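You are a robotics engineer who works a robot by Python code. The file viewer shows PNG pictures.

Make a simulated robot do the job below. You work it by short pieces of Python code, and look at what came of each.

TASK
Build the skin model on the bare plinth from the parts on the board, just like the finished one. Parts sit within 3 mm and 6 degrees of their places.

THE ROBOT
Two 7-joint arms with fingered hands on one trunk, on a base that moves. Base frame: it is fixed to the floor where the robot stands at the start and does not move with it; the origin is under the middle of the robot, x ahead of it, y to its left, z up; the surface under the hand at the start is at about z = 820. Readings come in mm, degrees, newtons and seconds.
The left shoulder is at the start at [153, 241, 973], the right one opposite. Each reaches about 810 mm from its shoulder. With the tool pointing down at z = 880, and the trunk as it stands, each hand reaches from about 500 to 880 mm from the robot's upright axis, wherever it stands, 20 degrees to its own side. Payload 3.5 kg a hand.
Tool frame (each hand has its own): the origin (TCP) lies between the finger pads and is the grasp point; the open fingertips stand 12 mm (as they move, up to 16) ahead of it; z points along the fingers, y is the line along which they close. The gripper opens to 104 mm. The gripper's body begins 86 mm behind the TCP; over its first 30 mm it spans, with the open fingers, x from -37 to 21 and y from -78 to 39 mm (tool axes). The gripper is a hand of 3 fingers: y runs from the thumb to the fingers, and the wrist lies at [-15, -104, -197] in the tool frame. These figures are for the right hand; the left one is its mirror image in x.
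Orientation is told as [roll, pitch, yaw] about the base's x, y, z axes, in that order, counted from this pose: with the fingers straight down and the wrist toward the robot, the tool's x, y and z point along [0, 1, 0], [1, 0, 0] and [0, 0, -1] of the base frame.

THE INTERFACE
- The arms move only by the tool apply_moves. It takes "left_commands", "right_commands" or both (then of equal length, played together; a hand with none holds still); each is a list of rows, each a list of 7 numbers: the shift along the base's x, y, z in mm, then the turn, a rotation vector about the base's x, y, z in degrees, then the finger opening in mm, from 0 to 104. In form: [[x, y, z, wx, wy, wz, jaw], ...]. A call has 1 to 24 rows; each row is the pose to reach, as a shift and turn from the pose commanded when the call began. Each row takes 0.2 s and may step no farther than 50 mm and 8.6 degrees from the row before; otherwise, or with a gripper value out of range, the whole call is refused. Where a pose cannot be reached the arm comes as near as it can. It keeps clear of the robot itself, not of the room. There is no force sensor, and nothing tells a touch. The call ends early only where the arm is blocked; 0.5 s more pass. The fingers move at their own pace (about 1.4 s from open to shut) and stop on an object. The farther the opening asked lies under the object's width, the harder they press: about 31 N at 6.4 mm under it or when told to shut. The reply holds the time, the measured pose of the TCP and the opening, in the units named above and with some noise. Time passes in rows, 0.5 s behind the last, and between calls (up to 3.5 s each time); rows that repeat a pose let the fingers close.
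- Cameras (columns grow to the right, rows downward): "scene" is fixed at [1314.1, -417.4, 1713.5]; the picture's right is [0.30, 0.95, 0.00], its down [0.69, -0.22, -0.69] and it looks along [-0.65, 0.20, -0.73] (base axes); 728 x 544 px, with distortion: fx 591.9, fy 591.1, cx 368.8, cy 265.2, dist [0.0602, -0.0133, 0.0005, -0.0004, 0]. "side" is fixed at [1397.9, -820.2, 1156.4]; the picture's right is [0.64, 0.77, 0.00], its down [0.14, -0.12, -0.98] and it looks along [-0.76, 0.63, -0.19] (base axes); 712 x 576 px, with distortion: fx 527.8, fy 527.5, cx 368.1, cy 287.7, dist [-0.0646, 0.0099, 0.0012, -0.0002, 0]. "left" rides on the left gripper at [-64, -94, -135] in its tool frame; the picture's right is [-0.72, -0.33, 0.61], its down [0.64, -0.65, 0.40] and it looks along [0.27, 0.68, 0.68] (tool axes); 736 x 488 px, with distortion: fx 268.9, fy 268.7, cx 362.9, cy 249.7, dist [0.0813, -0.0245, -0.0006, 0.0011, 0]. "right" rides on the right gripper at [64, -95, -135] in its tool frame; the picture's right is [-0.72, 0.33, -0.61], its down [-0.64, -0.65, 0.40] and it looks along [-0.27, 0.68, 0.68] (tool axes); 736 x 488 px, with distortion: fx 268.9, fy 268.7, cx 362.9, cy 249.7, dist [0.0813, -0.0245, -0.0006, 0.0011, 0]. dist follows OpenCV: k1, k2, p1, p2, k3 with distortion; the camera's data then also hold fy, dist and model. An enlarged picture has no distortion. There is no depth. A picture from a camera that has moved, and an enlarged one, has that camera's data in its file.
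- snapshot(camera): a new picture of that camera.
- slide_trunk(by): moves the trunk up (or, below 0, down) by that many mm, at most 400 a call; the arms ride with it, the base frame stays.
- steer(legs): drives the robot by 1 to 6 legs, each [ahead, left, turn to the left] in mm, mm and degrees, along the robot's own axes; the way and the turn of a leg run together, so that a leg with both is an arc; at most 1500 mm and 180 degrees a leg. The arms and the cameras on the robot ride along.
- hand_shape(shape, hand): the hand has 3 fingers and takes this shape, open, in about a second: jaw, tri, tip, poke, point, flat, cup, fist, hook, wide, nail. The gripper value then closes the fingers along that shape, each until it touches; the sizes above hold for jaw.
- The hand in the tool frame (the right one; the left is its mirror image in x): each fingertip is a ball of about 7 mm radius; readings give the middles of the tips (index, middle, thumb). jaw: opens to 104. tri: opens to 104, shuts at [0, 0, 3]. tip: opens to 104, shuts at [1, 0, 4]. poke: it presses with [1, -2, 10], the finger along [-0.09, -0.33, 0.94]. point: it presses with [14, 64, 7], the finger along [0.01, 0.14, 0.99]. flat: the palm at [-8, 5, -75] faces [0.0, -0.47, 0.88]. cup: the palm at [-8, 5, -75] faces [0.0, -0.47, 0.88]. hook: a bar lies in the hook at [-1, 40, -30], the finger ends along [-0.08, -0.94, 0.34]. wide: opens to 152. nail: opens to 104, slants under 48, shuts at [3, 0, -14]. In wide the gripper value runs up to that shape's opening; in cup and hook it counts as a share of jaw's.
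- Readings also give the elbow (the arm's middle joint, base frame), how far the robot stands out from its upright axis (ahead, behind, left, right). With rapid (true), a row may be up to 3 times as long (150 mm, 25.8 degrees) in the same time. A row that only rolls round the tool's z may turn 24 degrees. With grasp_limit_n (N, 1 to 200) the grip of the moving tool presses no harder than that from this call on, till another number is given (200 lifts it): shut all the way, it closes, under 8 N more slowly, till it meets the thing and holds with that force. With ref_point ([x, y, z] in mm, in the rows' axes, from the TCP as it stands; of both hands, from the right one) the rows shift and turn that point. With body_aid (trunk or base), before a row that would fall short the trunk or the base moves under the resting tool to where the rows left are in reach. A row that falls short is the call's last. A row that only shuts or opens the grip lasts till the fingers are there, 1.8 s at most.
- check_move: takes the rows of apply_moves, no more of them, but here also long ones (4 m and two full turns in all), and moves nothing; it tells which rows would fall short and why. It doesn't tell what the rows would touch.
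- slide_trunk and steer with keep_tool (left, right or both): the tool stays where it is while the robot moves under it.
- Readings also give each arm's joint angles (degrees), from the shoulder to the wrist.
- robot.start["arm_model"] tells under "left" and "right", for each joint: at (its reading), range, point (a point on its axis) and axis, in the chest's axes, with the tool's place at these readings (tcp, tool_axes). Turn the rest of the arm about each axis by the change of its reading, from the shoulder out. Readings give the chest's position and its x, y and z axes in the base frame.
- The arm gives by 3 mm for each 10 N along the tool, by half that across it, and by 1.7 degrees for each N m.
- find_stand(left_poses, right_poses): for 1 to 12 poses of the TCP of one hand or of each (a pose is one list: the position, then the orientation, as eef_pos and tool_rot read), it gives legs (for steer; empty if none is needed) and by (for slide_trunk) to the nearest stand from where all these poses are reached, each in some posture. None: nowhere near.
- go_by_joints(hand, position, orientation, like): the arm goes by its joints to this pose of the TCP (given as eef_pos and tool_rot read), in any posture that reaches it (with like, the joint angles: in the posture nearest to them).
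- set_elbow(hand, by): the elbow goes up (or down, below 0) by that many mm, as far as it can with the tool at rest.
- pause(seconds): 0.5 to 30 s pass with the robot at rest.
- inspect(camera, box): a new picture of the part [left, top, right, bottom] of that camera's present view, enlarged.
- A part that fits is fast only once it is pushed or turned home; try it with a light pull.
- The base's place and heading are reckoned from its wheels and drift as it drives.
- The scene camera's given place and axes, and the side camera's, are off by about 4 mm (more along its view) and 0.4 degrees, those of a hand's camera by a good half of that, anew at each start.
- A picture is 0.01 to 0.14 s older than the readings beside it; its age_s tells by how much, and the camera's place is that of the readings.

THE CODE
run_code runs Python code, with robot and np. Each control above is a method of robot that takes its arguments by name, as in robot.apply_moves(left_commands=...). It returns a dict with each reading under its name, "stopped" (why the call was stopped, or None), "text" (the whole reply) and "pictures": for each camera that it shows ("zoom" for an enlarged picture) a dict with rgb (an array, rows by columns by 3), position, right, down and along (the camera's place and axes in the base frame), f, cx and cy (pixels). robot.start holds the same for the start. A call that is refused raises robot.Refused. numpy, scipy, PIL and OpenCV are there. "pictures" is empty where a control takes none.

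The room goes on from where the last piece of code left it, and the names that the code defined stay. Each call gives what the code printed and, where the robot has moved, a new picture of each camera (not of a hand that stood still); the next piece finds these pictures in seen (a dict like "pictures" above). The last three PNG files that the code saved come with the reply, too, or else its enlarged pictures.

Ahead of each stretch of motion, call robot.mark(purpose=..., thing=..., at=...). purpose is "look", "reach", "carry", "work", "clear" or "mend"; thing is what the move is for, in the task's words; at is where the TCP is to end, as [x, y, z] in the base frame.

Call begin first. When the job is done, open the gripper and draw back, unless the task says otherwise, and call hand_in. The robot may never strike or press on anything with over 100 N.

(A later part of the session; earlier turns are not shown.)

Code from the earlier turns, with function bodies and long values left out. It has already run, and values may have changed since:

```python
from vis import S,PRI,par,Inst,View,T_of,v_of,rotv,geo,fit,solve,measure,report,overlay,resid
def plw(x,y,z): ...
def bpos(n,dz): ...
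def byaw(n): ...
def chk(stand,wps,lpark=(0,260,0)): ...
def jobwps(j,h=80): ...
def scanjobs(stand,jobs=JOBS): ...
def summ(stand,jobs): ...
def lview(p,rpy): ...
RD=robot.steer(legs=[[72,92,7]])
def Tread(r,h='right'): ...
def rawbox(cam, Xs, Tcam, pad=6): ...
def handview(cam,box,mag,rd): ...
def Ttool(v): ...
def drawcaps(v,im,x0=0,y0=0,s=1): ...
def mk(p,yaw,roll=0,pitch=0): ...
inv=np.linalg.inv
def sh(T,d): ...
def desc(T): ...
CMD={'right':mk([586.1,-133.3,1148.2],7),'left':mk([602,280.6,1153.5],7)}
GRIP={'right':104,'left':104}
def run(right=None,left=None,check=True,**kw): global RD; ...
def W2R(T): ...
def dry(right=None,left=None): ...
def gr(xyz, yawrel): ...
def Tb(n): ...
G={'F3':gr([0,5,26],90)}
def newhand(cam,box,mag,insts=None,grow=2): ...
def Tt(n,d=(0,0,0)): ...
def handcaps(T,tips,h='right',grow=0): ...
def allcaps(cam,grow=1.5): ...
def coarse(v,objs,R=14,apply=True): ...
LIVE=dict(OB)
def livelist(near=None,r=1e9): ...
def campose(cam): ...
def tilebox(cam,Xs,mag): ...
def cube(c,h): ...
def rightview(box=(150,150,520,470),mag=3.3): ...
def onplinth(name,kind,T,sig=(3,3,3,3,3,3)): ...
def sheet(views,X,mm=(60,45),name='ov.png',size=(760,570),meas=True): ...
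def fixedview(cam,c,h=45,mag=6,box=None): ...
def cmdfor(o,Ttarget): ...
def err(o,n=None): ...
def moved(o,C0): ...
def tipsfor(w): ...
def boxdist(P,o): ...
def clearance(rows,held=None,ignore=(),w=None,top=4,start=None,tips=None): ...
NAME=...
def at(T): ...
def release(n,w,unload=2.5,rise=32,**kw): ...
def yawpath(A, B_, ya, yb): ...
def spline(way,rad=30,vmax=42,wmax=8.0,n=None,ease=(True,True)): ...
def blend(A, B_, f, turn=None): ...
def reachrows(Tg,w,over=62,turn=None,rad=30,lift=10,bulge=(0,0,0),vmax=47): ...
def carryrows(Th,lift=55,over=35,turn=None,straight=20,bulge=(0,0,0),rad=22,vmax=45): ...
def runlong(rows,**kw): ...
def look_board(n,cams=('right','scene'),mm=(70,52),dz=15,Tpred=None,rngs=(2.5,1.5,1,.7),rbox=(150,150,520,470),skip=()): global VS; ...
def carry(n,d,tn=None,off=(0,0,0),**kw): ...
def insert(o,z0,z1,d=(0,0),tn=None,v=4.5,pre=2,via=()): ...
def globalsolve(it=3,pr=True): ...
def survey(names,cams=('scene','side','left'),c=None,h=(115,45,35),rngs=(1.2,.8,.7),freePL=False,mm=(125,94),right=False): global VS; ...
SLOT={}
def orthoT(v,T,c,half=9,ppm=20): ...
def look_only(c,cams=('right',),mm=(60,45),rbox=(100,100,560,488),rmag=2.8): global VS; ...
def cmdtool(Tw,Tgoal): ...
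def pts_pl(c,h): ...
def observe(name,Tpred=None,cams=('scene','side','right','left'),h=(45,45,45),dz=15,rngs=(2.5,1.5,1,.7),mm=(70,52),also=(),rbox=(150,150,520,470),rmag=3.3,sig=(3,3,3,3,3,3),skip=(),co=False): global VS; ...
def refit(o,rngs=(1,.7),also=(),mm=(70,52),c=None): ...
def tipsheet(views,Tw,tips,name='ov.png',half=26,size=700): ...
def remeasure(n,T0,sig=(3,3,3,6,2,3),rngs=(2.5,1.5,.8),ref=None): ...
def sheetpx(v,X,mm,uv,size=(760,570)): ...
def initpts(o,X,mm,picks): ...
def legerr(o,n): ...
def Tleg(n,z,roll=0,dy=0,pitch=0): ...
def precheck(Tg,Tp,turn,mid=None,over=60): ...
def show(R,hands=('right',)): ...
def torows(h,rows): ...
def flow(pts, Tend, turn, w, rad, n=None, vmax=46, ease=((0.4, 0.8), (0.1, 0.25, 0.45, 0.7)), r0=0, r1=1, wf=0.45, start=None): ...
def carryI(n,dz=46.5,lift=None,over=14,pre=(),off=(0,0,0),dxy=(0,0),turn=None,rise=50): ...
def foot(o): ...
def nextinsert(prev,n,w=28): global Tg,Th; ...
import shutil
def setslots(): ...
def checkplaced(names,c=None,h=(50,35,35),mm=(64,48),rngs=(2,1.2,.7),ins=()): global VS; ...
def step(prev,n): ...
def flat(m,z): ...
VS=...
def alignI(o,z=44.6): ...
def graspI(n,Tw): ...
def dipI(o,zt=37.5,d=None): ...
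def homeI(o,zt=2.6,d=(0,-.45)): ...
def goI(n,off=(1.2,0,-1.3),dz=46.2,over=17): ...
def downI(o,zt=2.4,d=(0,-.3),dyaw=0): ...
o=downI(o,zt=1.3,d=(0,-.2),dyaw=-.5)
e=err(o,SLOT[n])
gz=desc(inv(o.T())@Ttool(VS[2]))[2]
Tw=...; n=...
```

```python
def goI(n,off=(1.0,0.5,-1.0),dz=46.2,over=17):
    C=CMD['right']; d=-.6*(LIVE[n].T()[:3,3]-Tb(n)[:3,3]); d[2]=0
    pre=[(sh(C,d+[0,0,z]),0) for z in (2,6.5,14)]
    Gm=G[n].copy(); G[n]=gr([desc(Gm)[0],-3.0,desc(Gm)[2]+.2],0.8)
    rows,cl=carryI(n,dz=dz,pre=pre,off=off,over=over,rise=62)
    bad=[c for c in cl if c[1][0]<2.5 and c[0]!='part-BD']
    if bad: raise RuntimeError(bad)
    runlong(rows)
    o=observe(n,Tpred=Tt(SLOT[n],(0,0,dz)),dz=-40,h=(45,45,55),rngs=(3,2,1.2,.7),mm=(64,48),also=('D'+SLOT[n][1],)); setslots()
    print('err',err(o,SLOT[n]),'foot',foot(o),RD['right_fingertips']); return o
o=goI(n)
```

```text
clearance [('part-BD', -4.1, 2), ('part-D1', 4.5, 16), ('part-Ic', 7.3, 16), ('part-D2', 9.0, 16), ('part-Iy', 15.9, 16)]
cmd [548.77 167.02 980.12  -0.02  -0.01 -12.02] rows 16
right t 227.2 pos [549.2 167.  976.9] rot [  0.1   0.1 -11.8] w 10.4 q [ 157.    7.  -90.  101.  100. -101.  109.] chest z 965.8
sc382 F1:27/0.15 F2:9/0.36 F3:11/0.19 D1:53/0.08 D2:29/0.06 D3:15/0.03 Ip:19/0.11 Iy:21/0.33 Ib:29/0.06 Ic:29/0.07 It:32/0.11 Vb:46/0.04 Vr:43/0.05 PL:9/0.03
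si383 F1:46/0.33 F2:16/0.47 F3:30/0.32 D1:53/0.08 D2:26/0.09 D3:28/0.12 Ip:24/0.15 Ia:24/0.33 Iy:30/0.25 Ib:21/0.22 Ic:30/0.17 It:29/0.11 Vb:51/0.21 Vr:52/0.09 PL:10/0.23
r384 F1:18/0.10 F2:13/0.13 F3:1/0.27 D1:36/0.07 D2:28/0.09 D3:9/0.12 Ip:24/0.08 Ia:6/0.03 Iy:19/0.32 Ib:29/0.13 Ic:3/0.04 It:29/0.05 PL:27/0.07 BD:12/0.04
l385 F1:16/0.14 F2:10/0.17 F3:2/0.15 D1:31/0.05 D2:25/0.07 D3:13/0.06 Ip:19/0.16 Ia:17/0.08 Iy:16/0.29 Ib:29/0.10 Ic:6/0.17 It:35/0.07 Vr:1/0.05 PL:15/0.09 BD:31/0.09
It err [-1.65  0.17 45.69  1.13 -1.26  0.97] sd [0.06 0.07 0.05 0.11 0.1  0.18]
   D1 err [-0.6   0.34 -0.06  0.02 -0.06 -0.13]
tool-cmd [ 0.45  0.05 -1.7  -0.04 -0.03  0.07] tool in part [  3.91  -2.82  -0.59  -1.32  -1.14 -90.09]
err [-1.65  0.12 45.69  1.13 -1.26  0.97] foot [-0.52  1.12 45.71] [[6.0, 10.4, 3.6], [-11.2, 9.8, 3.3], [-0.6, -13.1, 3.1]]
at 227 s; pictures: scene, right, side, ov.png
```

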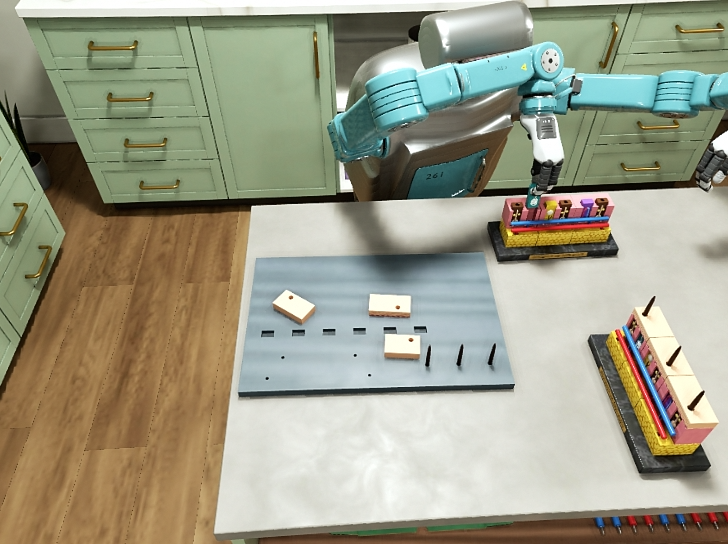

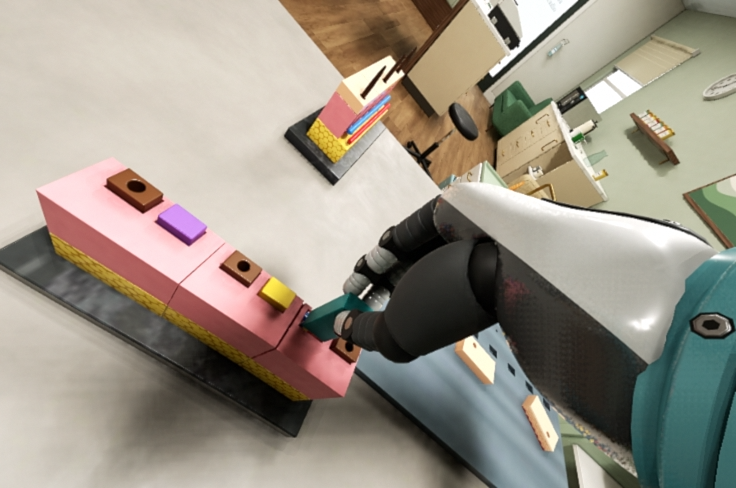

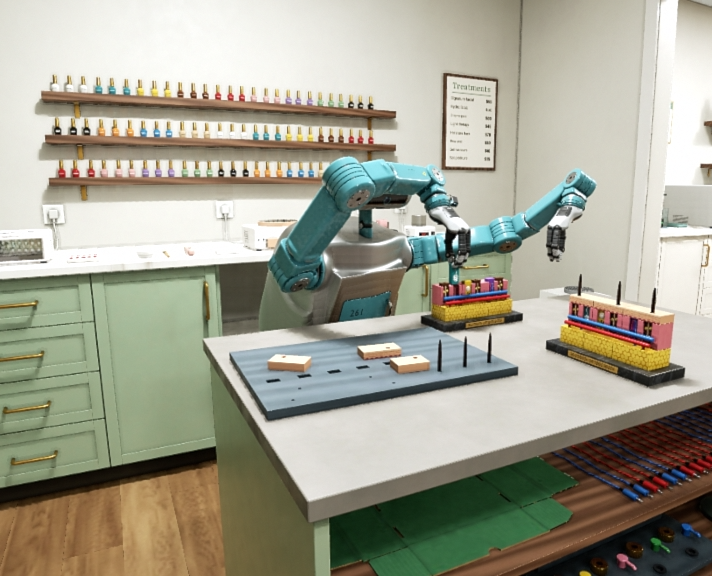

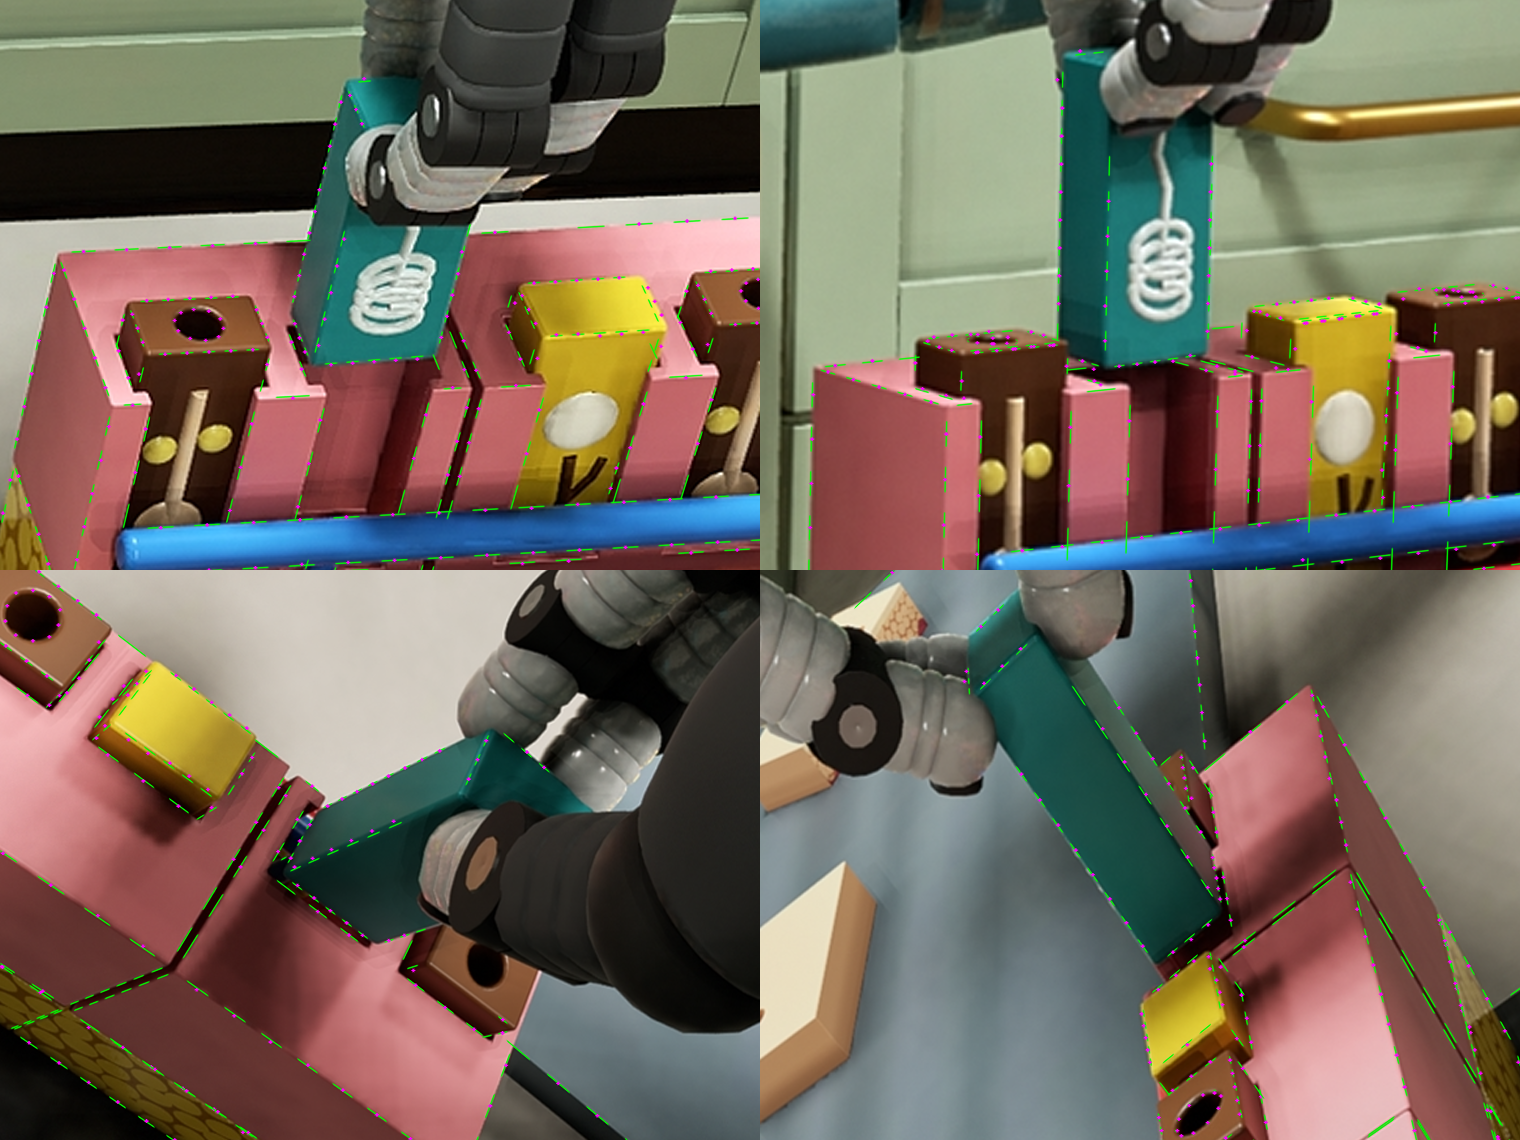

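```python
o=dipI(o,d=(-.35,.3))
```

```text
cmd [548.92 168.3  971.89  -1.3   -1.12 -12.97] rows 4
right t 228.5 pos [549.3 167.1 970.1] rot [ -1.4  -1.  -13.2] w 10.3 q [ 157.    5.  -91.  100.   99. -102.  111.] chest z 965.8
sc387 F1:31/0.12 F2:16/0.29 F3:9/0.17 D1:51/0.10 D2:28/0.06 D3:14/0.01 Ip:19/0.09 Iy:21/0.28 Ib:29/0.10 Ic:29/0.07 It:25/0.09 Vb:46/0.04 Vr:43/0.05 PL:9/0.04
si388 F1:46/0.34 F2:16/0.46 F3:30/0.32 D1:52/0.11 D2:26/0.09 D3:28/0.10 Ip:24/0.17 Ia:24/0.35 Iy:30/0.30 Ib:21/0.26 Ic:30/0.16 It:25/0.13 Vb:51/0.18 Vr:52/0.09 PL:15/0.35
r389 F1:20/0.09 F2:13/0.11 F3:1/0.26 D1:36/0.08 D2:30/0.11 D3:8/0.13 Ip:24/0.07 Ia:5/0.01 Iy:18/0.29 Ib:29/0.14 It:23/0.11 PL:26/0.07 BD:14/0.06
l390 F1:16/0.15 F2:11/0.16 F3:2/0.13 D1:31/0.05 D2:25/0.15 D3:15/0.05 Ip:19/0.21 Ia:20/0.10 Iy:16/0.29 Ib:29/0.08 Ic:9/0.17 It:25/0.09 Vr:1/0.06 PL:16/0.09 BD:26/0.12
It err [ 0.53 -0.34 38.36  0.18  0.37 -1.72] sd [0.07 0.09 0.06 0.16 0.14 0.21]
   D1 err [-0.59  0.28 -0.07  0.11 -0.07 -0.37]
tool-cmd [ 1.3   0.1  -0.83 -0.16 -0.08 -0.26] tool in part [  3.42  -2.86  -0.56  -1.06  -1.37 -88.7 ]
foot [ 0.23  0.03 38.36]
at 228 s; pictures: scene, right, side, ov.png
```

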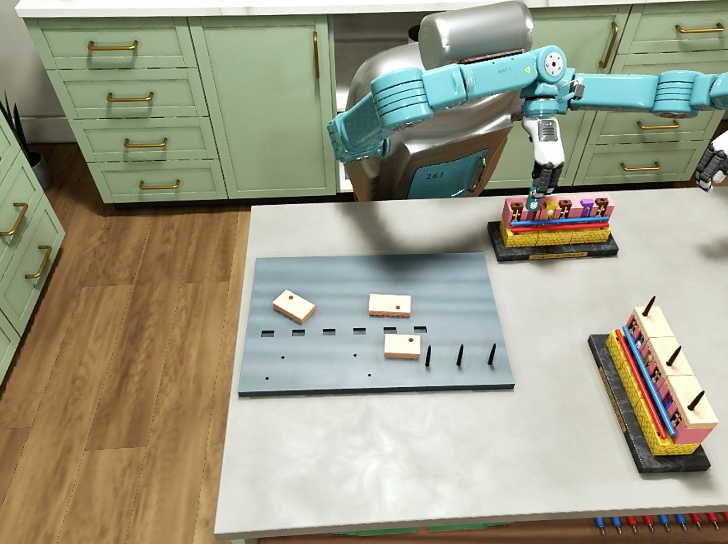

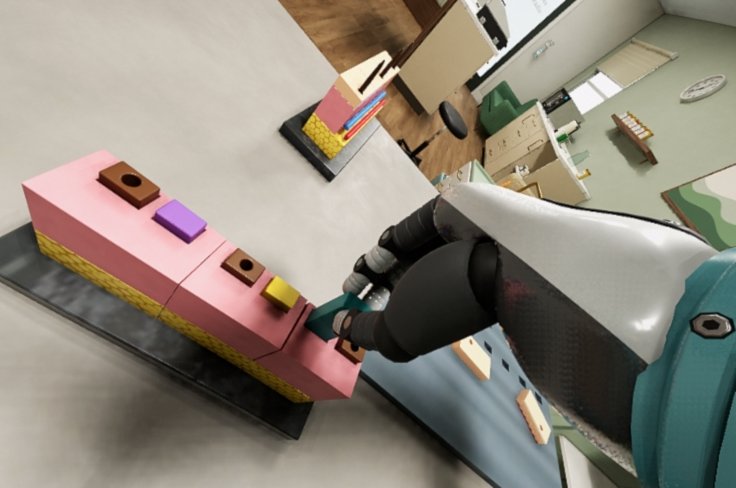

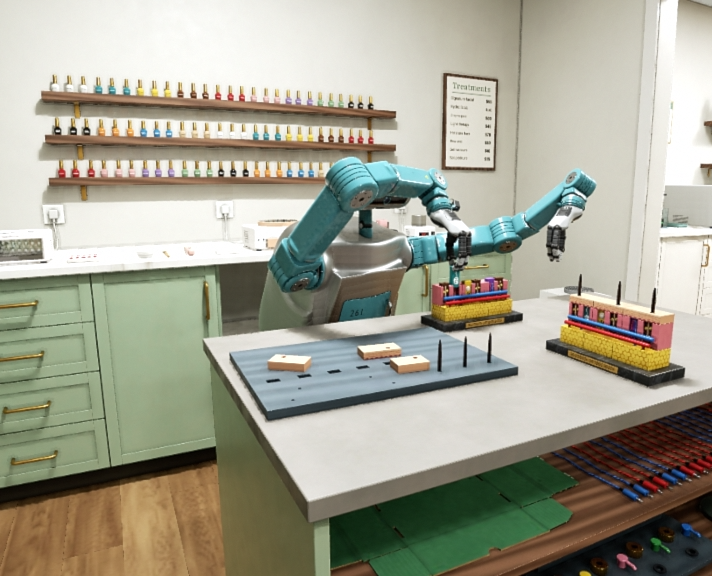

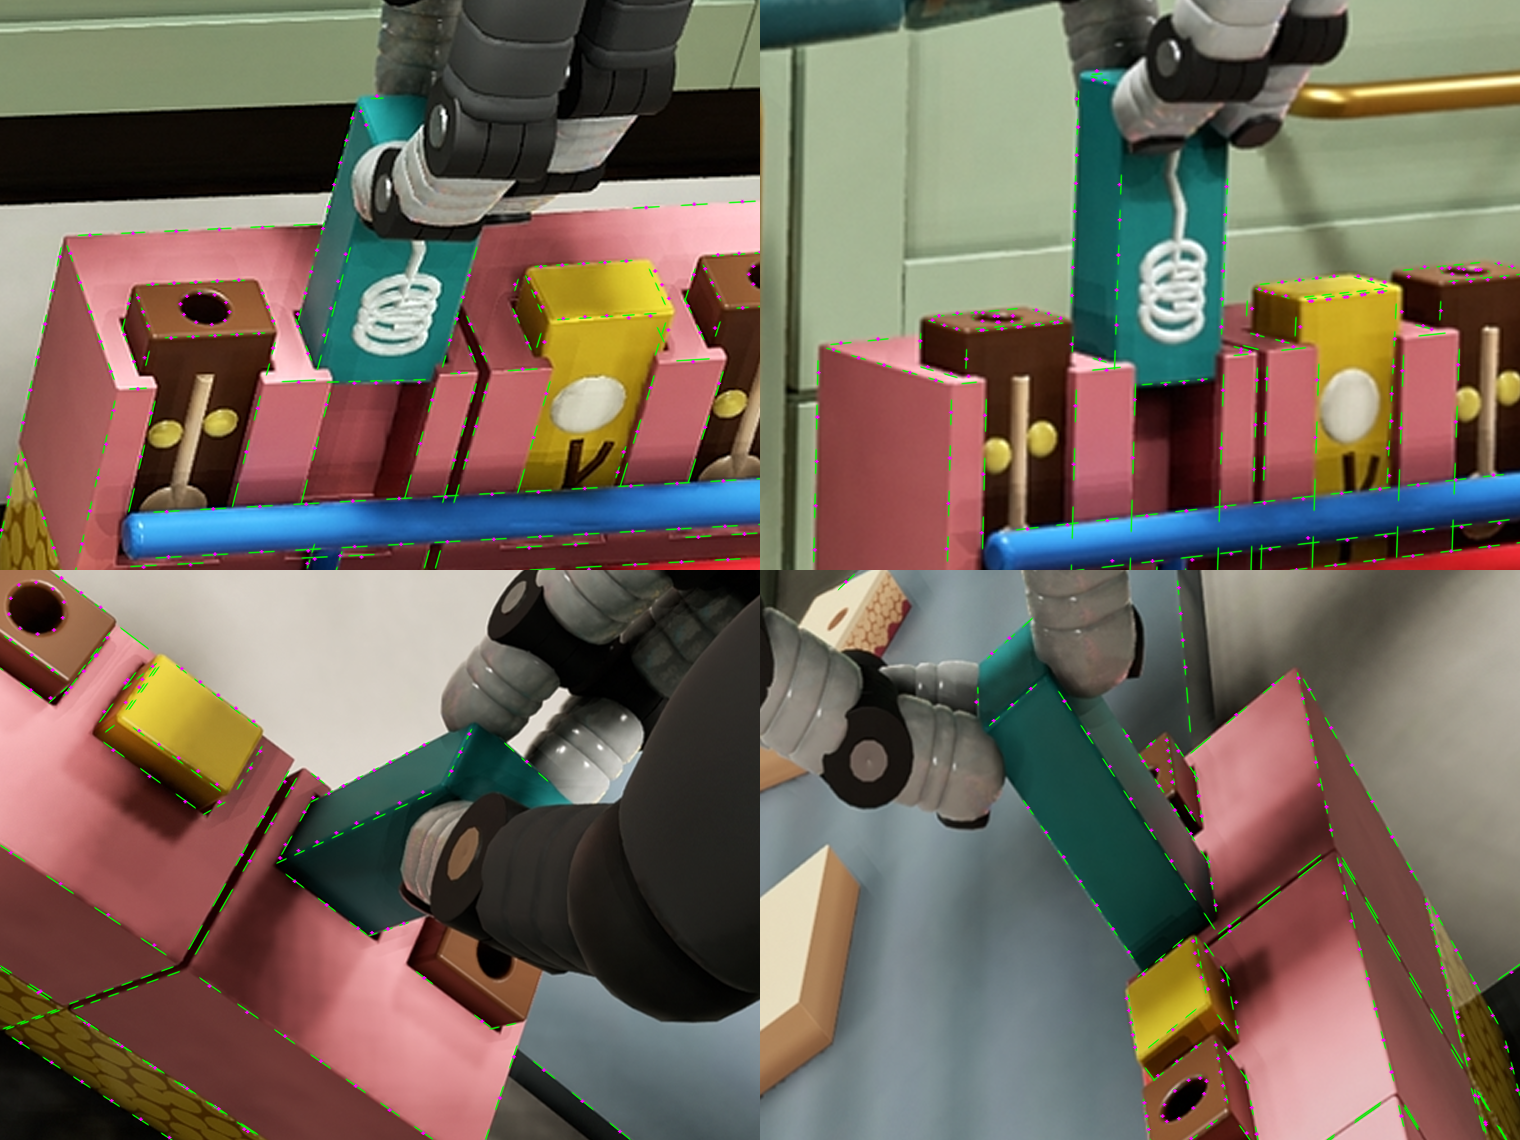

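```python
o=homeI(o,zt=2.9,d=(0.1,-.2))
```

```text
cmd [548.8  167.89 936.46  -0.92  -1.3  -11.26] rows 7
right t 230.1 pos [549.1 168.  935.4] rot [ -0.9  -1.  -11.3] w 10.3 q [155.   6. -93. 106.  97. -98. 114.] chest z 962.6
sc392 F1:37/0.14 F2:16/0.27 F3:9/0.17 D1:44/0.08 D2:19/0.07 D3:14/0.03 Ip:17/0.10 Iy:5/0.28 Ib:29/0.09 Ic:29/0.06 It:6/0.17 Vb:44/0.05 Vr:41/0.06 PL:11/0.07 BD:1/0.35
si393 F1:46/0.35 F2:16/0.48 F3:30/0.34 D1:49/0.11 D2:23/0.11 D3:28/0.11 Ip:24/0.15 Ia:24/0.37 Iy:14/0.25 Ib:21/0.22 Ic:30/0.13 It:2/0.43 Vb:51/0.20 Vr:52/0.09 PL:22/0.35 BD:8/0.18
r394 F1:20/0.08 F2:13/0.09 F3:2/0.26 D1:27/0.15 D2:28/0.08 D3:11/0.11 Ip:24/0.10 Ia:4/0.15 Iy:23/0.43 Ib:28/0.15 It:5/0.12 PL:26/0.10 BD:9/0.05
l395 F1:16/0.07 F2:11/0.13 F3:3/0.14 D1:22/0.08 D2:24/0.07 D3:16/0.04 Ip:19/0.23 Ia:23/0.09 Iy:15/0.31 Ib:29/0.10 Ic:13/0.19 It:8/0.09 Vr:1/0.11 PL:24/0.06 BD:13/0.08
It err [ 0.27 -0.27  3.69  0.06 -0.31 -0.91] sd [0.1  0.11 0.09 0.6  0.44 0.83]
   D1 err [-0.41  0.24 -0.06  0.21 -0.16 -0.58]
tool-cmd [ 1.43  0.3  -0.23 -0.06  0.11 -0.22] tool in part [  3.46  -2.82  -0.77  -1.27  -1.24 -87.74]
[[6.0, 10.4, 3.6], [-11.2, 9.8, 3.3], [-0.1, -13.9, 3.2]]
at 230 s; pictures: scene, right, side, ov.png
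```

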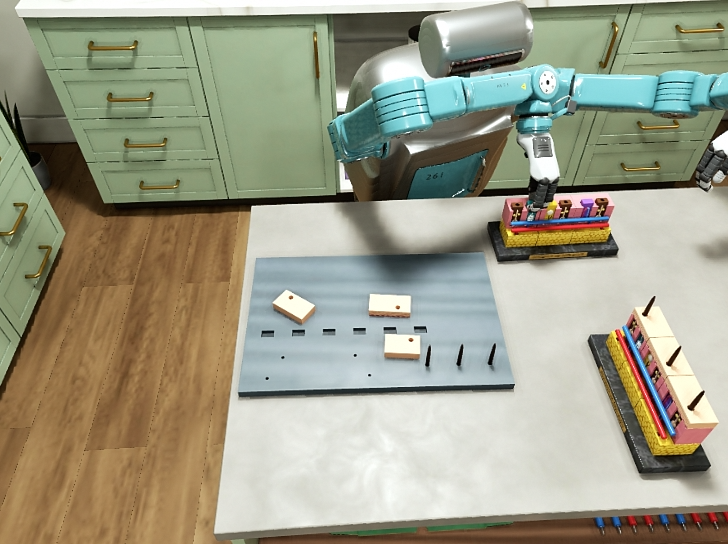

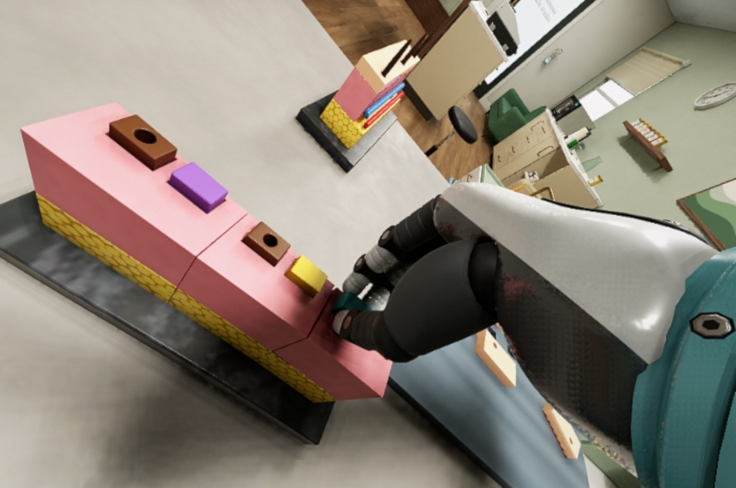

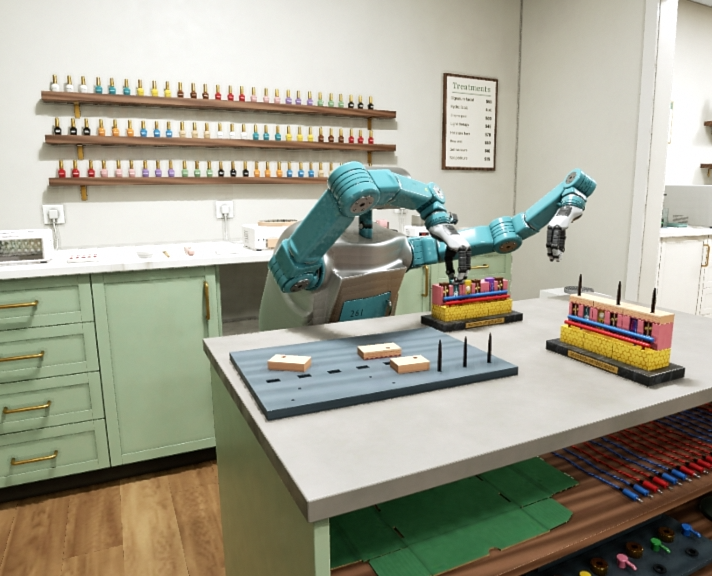

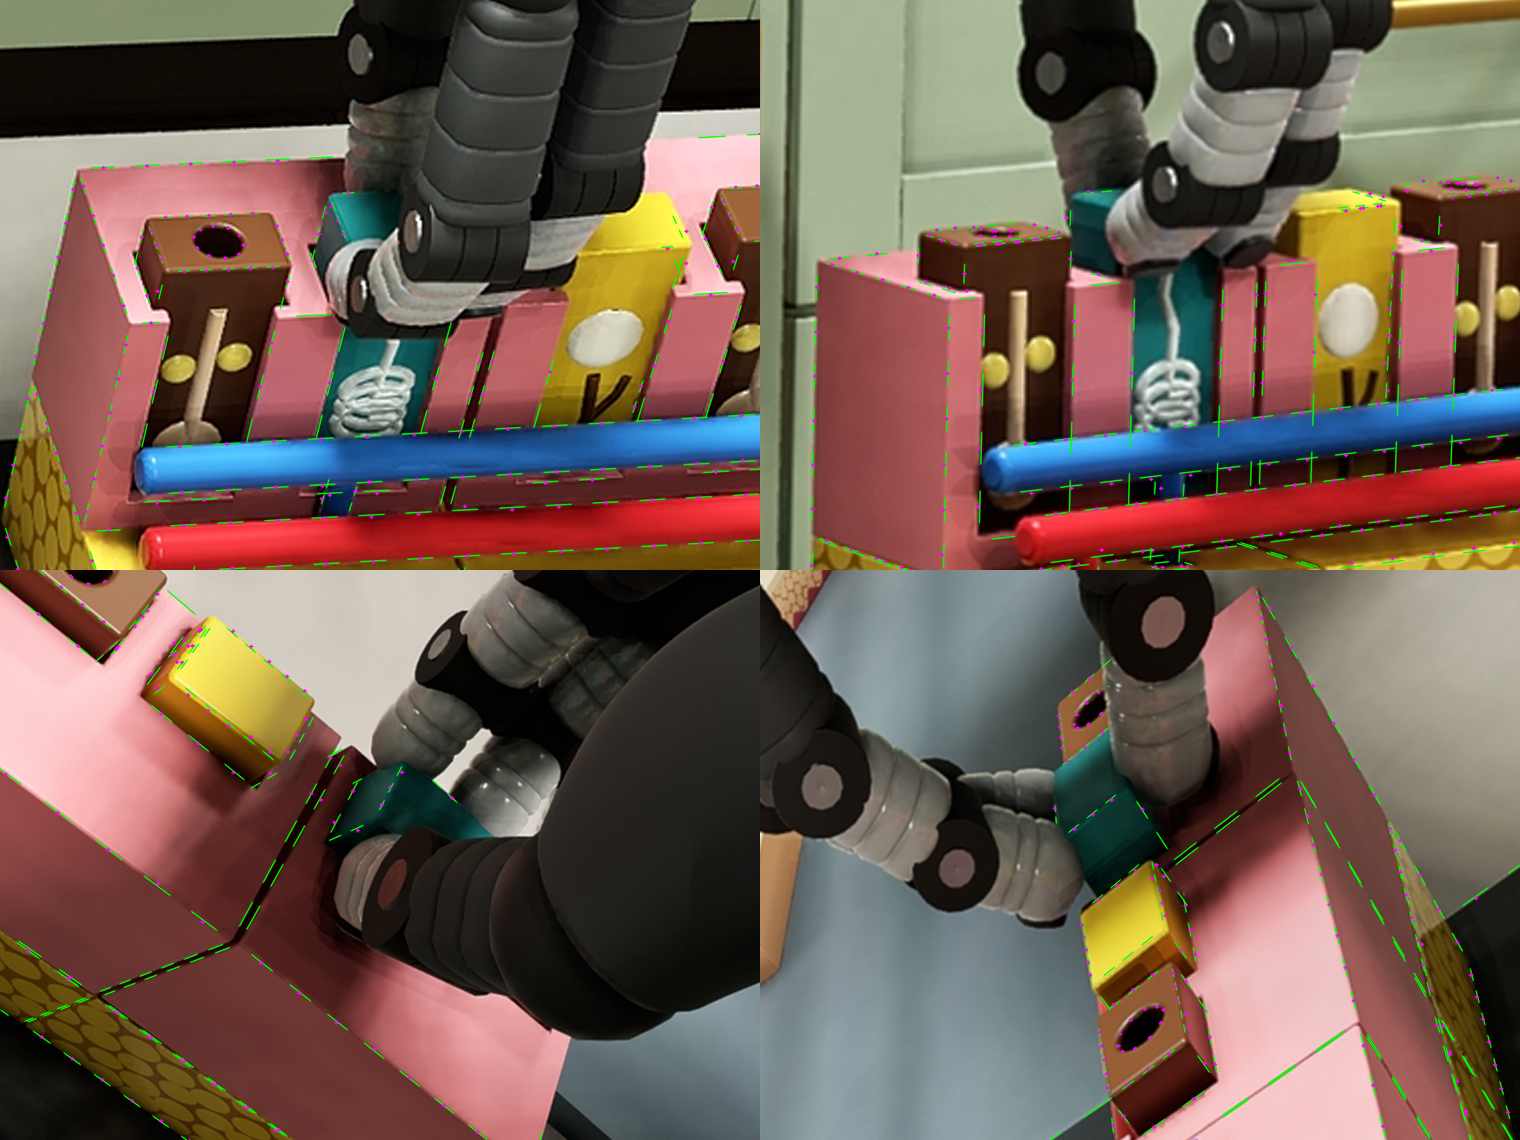

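```python
GE={'E1':gr([0,1.8,12.8],180),'E2':gr([0,-1.8,12.8],0),'E3':gr([0,-1.8,12.8],0)}
P={k:W2R(Tb(k)@GE[k]) for k in GE}; Q={k:W2R(Tt(k)@GE[k]) for k in GE}
for k in GE: print(k,desc(P[k]),desc(Q[k]))
def chk(seq): print(robot.check_move(right_commands=torows('right',[(T,56) for T in seq]))['text'].split('\n')[0])
def path(A,B_,turn,fs=(.25,.5,.75)): return [blend(A,B_,f,turn) for f in fs]+[B_]
C=CMD['right']; up=lambda T,z:sh(T,[0,0,z])
s1=[up(C,25),up(P['E1'],50),P['E1'],up(P['E1'],70)]+path(up(P['E1'],70),up(Q['E1'],35),187.5)+[Q['E1'],up(Q['E1'],25)]
chk(s1)
s2=path(up(Q['E1'],25),up(P['E2'],30),-39)+[P['E2'],up(P['E2'],30)]
chk(s1+s2)
s3=path(up(P['E2'],30),up(Q['E2'],35),-141)+[Q['E2']]
chk(s1+s2+s3)
print(robot.start['arm_model']['right']['joints'] if 'joints' in robot.start['arm_model']['right'] else robot.start['arm_model']['right'])
print(RD['trunk travel left (down, up)'])
```

```text
E1 [ 741.   -175.35  850.32   -0.01    0.01  -20.43] [531.73 153.68 937.8    0.02   0.01 167.18]
E2 [ 591.84 -337.7   850.38    0.02   -0.01  128.25] [550.06 217.99 937.78  -0.02  -0.01 -12.82]
E3 [ 645.61 -166.51  850.35   -0.01    0.01  -20.89] [566.64 290.9  937.75  -0.02  -0.01 -12.82]
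every row is in reach
every row is in reach
every row is in reach
{'at': [156.24, 50.97, -70.22, 92.7, 96.41, -115.17, 43.93], 'range': [[-66.0, 170.0], [-23.0, 147.0], [-147.0, 147.0], [2.0, 144.0], [-164.0, 164.0], [-115.0, 115.0], [-172.0, 172.0]], 'point': [[20.0, -173.5, 0.0], [20.0, -240.5, 0.0], [43.0, -310.8, 52.1], [96.1, -457.8, 197.0], [101.0, -423.3, 283.8], [95.8, -304.3, 431.0], [142.9, -304.3, 402.5]], 'axis': [[0.0, -1.0, 0.0], [0.9152, 0.0, -0.403], [0.2537, -0.7768, 0.5763], [-0.9672, -0.2131, 0.1386], [-0.027, 0.6285, 0.7773], [0.3592, -0.7196, 0.5943], [0.8558, 0.0, -0.5173]], 'slides': [False, False, False, False, False, False, False], 'tcp': [266.2, -289.2, 286.8], 'tool_axes': [[-0.0004, 1.0, -0.0007], [0.9282, 0.0006, 0.3722], [0.3722, -0.0005, -0.9282]]}
[-59.0, 695.0]
at 230 s; pictures: scene, side
```

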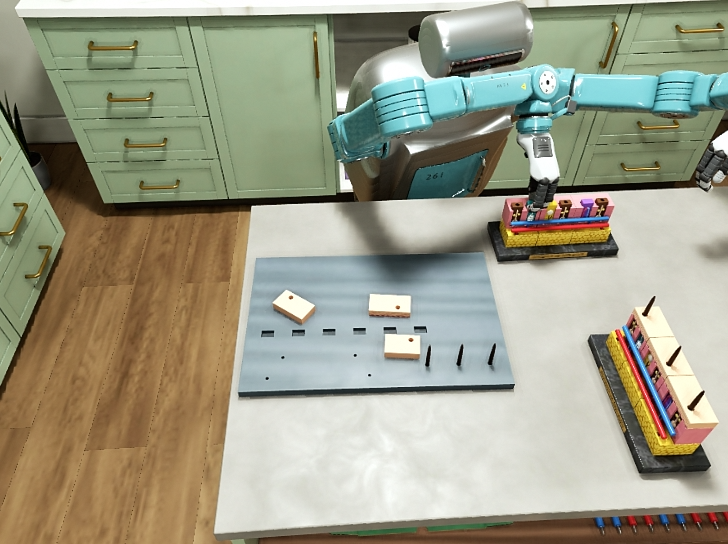

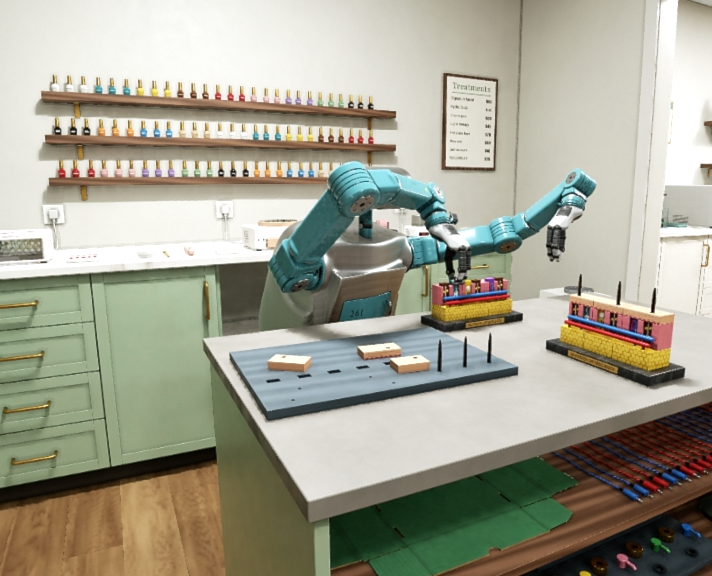

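```python
onplinth('It','I',Tt('S1R'))
release('It',30,unload=0,rise=16)
n='E1'; Tg=P[n]; Th=sh(Tg,[0,0,13]); robot.mark(purpose='reach',thing=NAME[n],at=at(Tg))
C=CMD['right']; u=Th[:3,3]-C[:3,3]; u[2]=0; u/=np.linalg.norm(u)
rows=flow([C[:3,3]+u*25+[0,0,12],Th[:3,3]+[0,0,52]-u*14],Th,None,56,rad=[20,45],r1=1,vmax=48,ease=((.5,.85),(.12,.3,.6)),wf=.7)
cl=clearance(rows,top=5)
if cl[0][1][0]>4:
    run(rows)
    checkplaced(['D1'],ins=['It','Ic']); setslots()
    Tw=look_only(Tb(n)[:3,3]+[0,0,10],('right','scene')); print('tool in part',desc(inv(Tb(n))@Tw))
```

```text
cmd [548.8  167.89 952.46  -0.92  -1.3  -11.26] rows 3
right t 232.0 pos [548.5 167.9 953.4] rot [ -0.9  -0.9 -11.4] w 29.0 q [156.   6. -92. 104.  98. -99. 112.] chest z 962.5
clearance [('hand-E1', 7.3, 12), ('hand-It', 13.8, 1), ('hand-BD', 14.6, 12), ('hand-Ic', 16.3, 2), ('hand-H1', 18.0, 10)]
cmd [ 741.   -175.35  863.32   -0.01    0.01  -20.43] rows 12
right t 234.8 pos [ 740.9 -176.1  862.5] rot [ -0.2   0.1 -20.3] w 54.0 q [ 145.   60. -110.  106.   72.  -81.   73.] chest z 960.3
sc400 F1:37/0.15 F2:16/0.20 F3:9/0.12 D1:53/0.09 D2:32/0.05 D3:14/0.04 Ip:16/0.13 Iy:20/0.37 Ib:29/0.08 Ic:29/0.07 It:20/0.22 Vb:44/0.07 Vr:41/0.02 PL:12/0.83 BD:1/0.53
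si401 F1:45/0.37 F2:16/0.51 F3:30/0.31 D1:49/0.10 D2:25/0.13 D3:28/0.10 Ip:24/0.16 Ia:24/0.35 Iy:30/0.23 Ib:21/0.23 Ic:30/0.17 It:23/0.17 Vb:51/0.24 Vr:52/0.09 PL:15/0.40 BD:3/0.11
l402 F1:13/0.06 F2:10/0.16 F3:2/0.25 D1:31/0.03 D2:24/0.05 D3:13/0.04 Ip:19/0.15 Ia:17/0.07 Iy:16/0.27 Ib:29/0.13 Ic:29/0.09 It:18/0.18 Vr:1/0.19 PL:26/0.02 BD:26/0.08
It [ 0.52  0.43 -0.43  1.56 -0.02 -0.22]
Ic [ 0.14  0.29 -0.49  0.87  0.19 -0.28]
D1 [-0.5   0.53 -0.09 -0.19 -0.04 -0.3 ]
coarse (array([-3., -6.]), np.float64(2.9488276906945172))
r403 E1:39/0.09 E3:20/0.06 H1:16/0.07 H2:18/0.12 H3:9/0.03 BD:16/0.09
sc404 E1:23/0.04 E3:11/0.16 H1:16/0.08 H2:16/0.14 BD:12/0.02
noise [ 0.53  1.32 -0.36 -0.07 -0.04  0.08] tool-cmd [ 0.76 -0.54 -0.86 -0.14 -0.05 -0.05]
tool in part [ 0.24  2.7  24.94 -0.14 -0.05 89.95]
at 235 s; pictures: scene, right, side, ov1.png, ov.png
```

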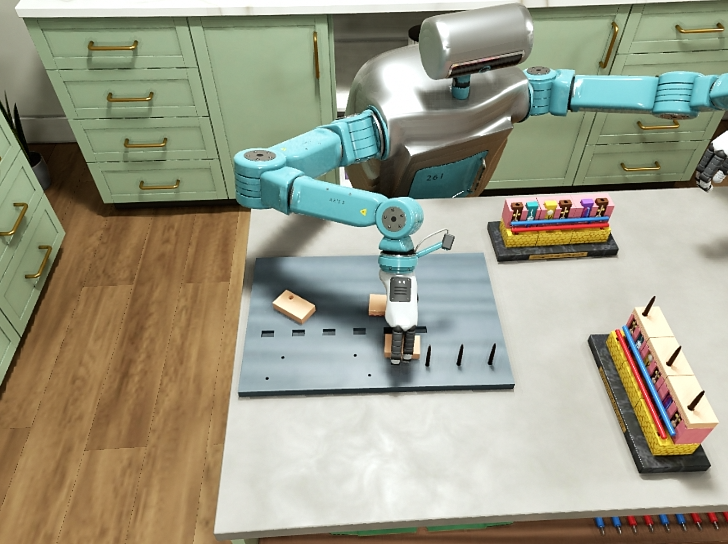

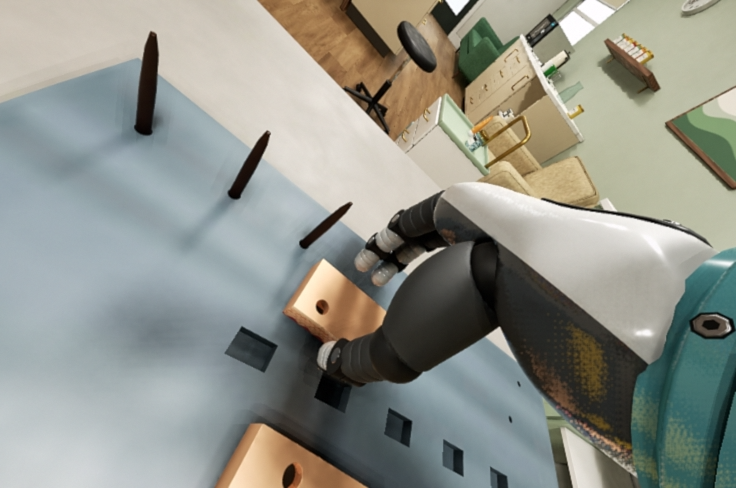

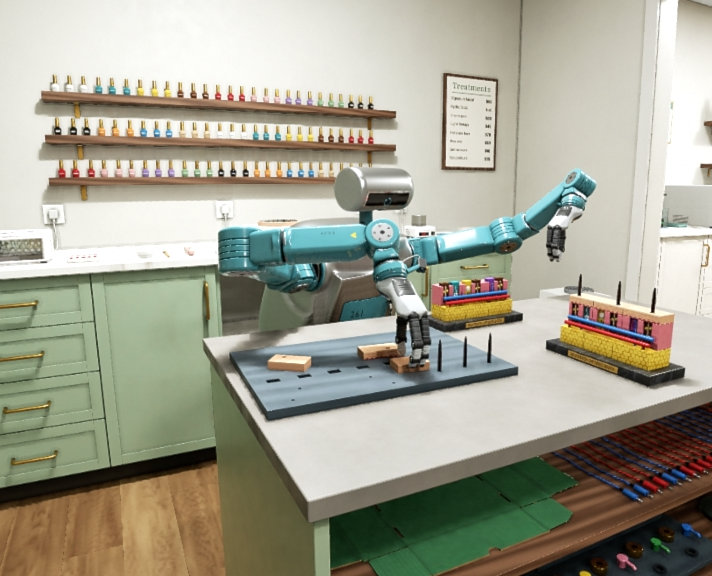

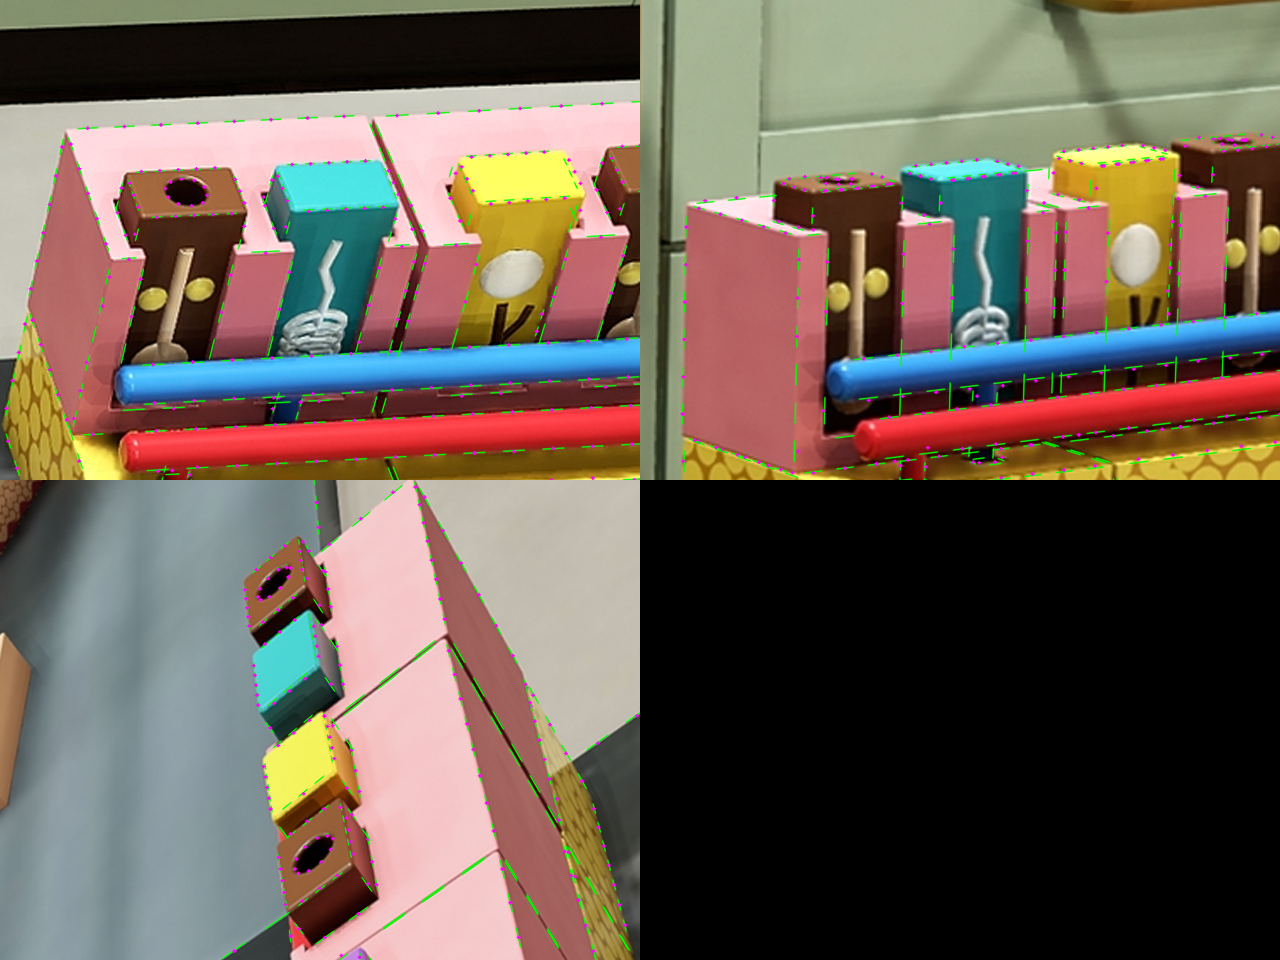

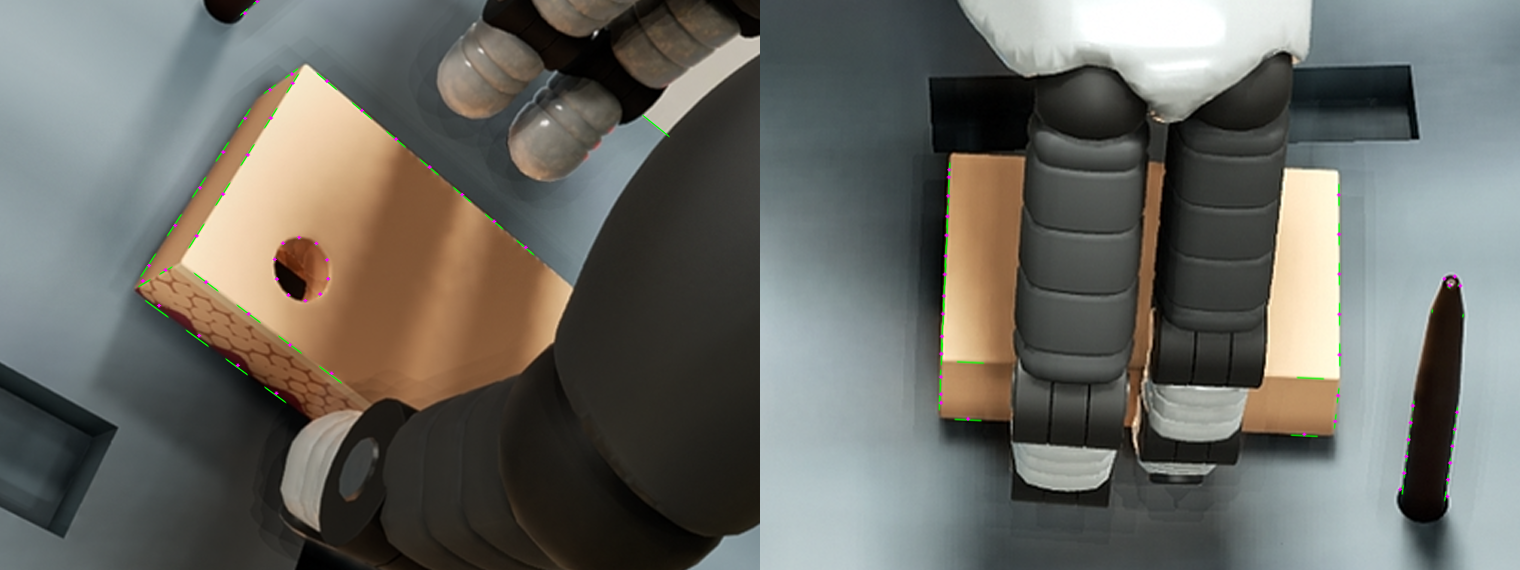

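```python
def graspE(n,Tw,z=12.3,f=14):
    g=GE[n].copy(); g[2,3]=z; e=(inv(Tb(n))@Tw)[:3,3]-g[:3,3]; e[2]=0
    Tgo=cmdtool(Tw,Tb(n)@sh(g,np.clip(.3*e,-.5,.5))); C=CMD['right']; w=GRIP['right']
    run(spline([(C,w),(Tgo,w)],vmax=8,ease=((.6,),(.35,.75)))+[(Tgo,0)],grasp_limit_n=f)
    print(RD['right_fingertips'])
    G[n]=look_board(n,dz=8,Tpred=Tb(n),cams=('right','scene','side'),mm=(60,45))
graspE(n,Tw)
```

```text
cmd [ 740.47 -174.98  850.69    0.13    0.06  -20.38] rows 4
right t 237.0 pos [ 740.6 -175.5  849.9] rot [ -0.2   0.1 -20.3] w 35.7 q [ 144.   60. -110.  107.   70.  -80.   74.] chest z 960.3
[[5.9, 24.1, 4.3], [-11.4, 22.9, 4.1], [-0.1, -27.2, 2.3]]
r406 E1:36/0.07 E3:12/0.07 H1:16/0.08 H2:12/0.08 BD:4/0.01
sc407 E1:16/0.05 E3:10/0.10 H1:16/0.07 H2:16/0.09 BD:12/0.02
si408 E1:24/0.06 E3:45/0.04 H1:14/0.01 H2:14/0.05 PL:7/0.51 BD:27/0.08
E1 moved [-0.31 -1.25  0.7  -0.53  0.46 -2.19]
tool-cmd [ 0.08 -0.09 -0.61 -0.31 -0.1  -0.12] tool in part [ 0.01  2.42 11.87 -0.64 -0.58 92.12]
at 237 s; pictures: scene, right, side, ov.png
```

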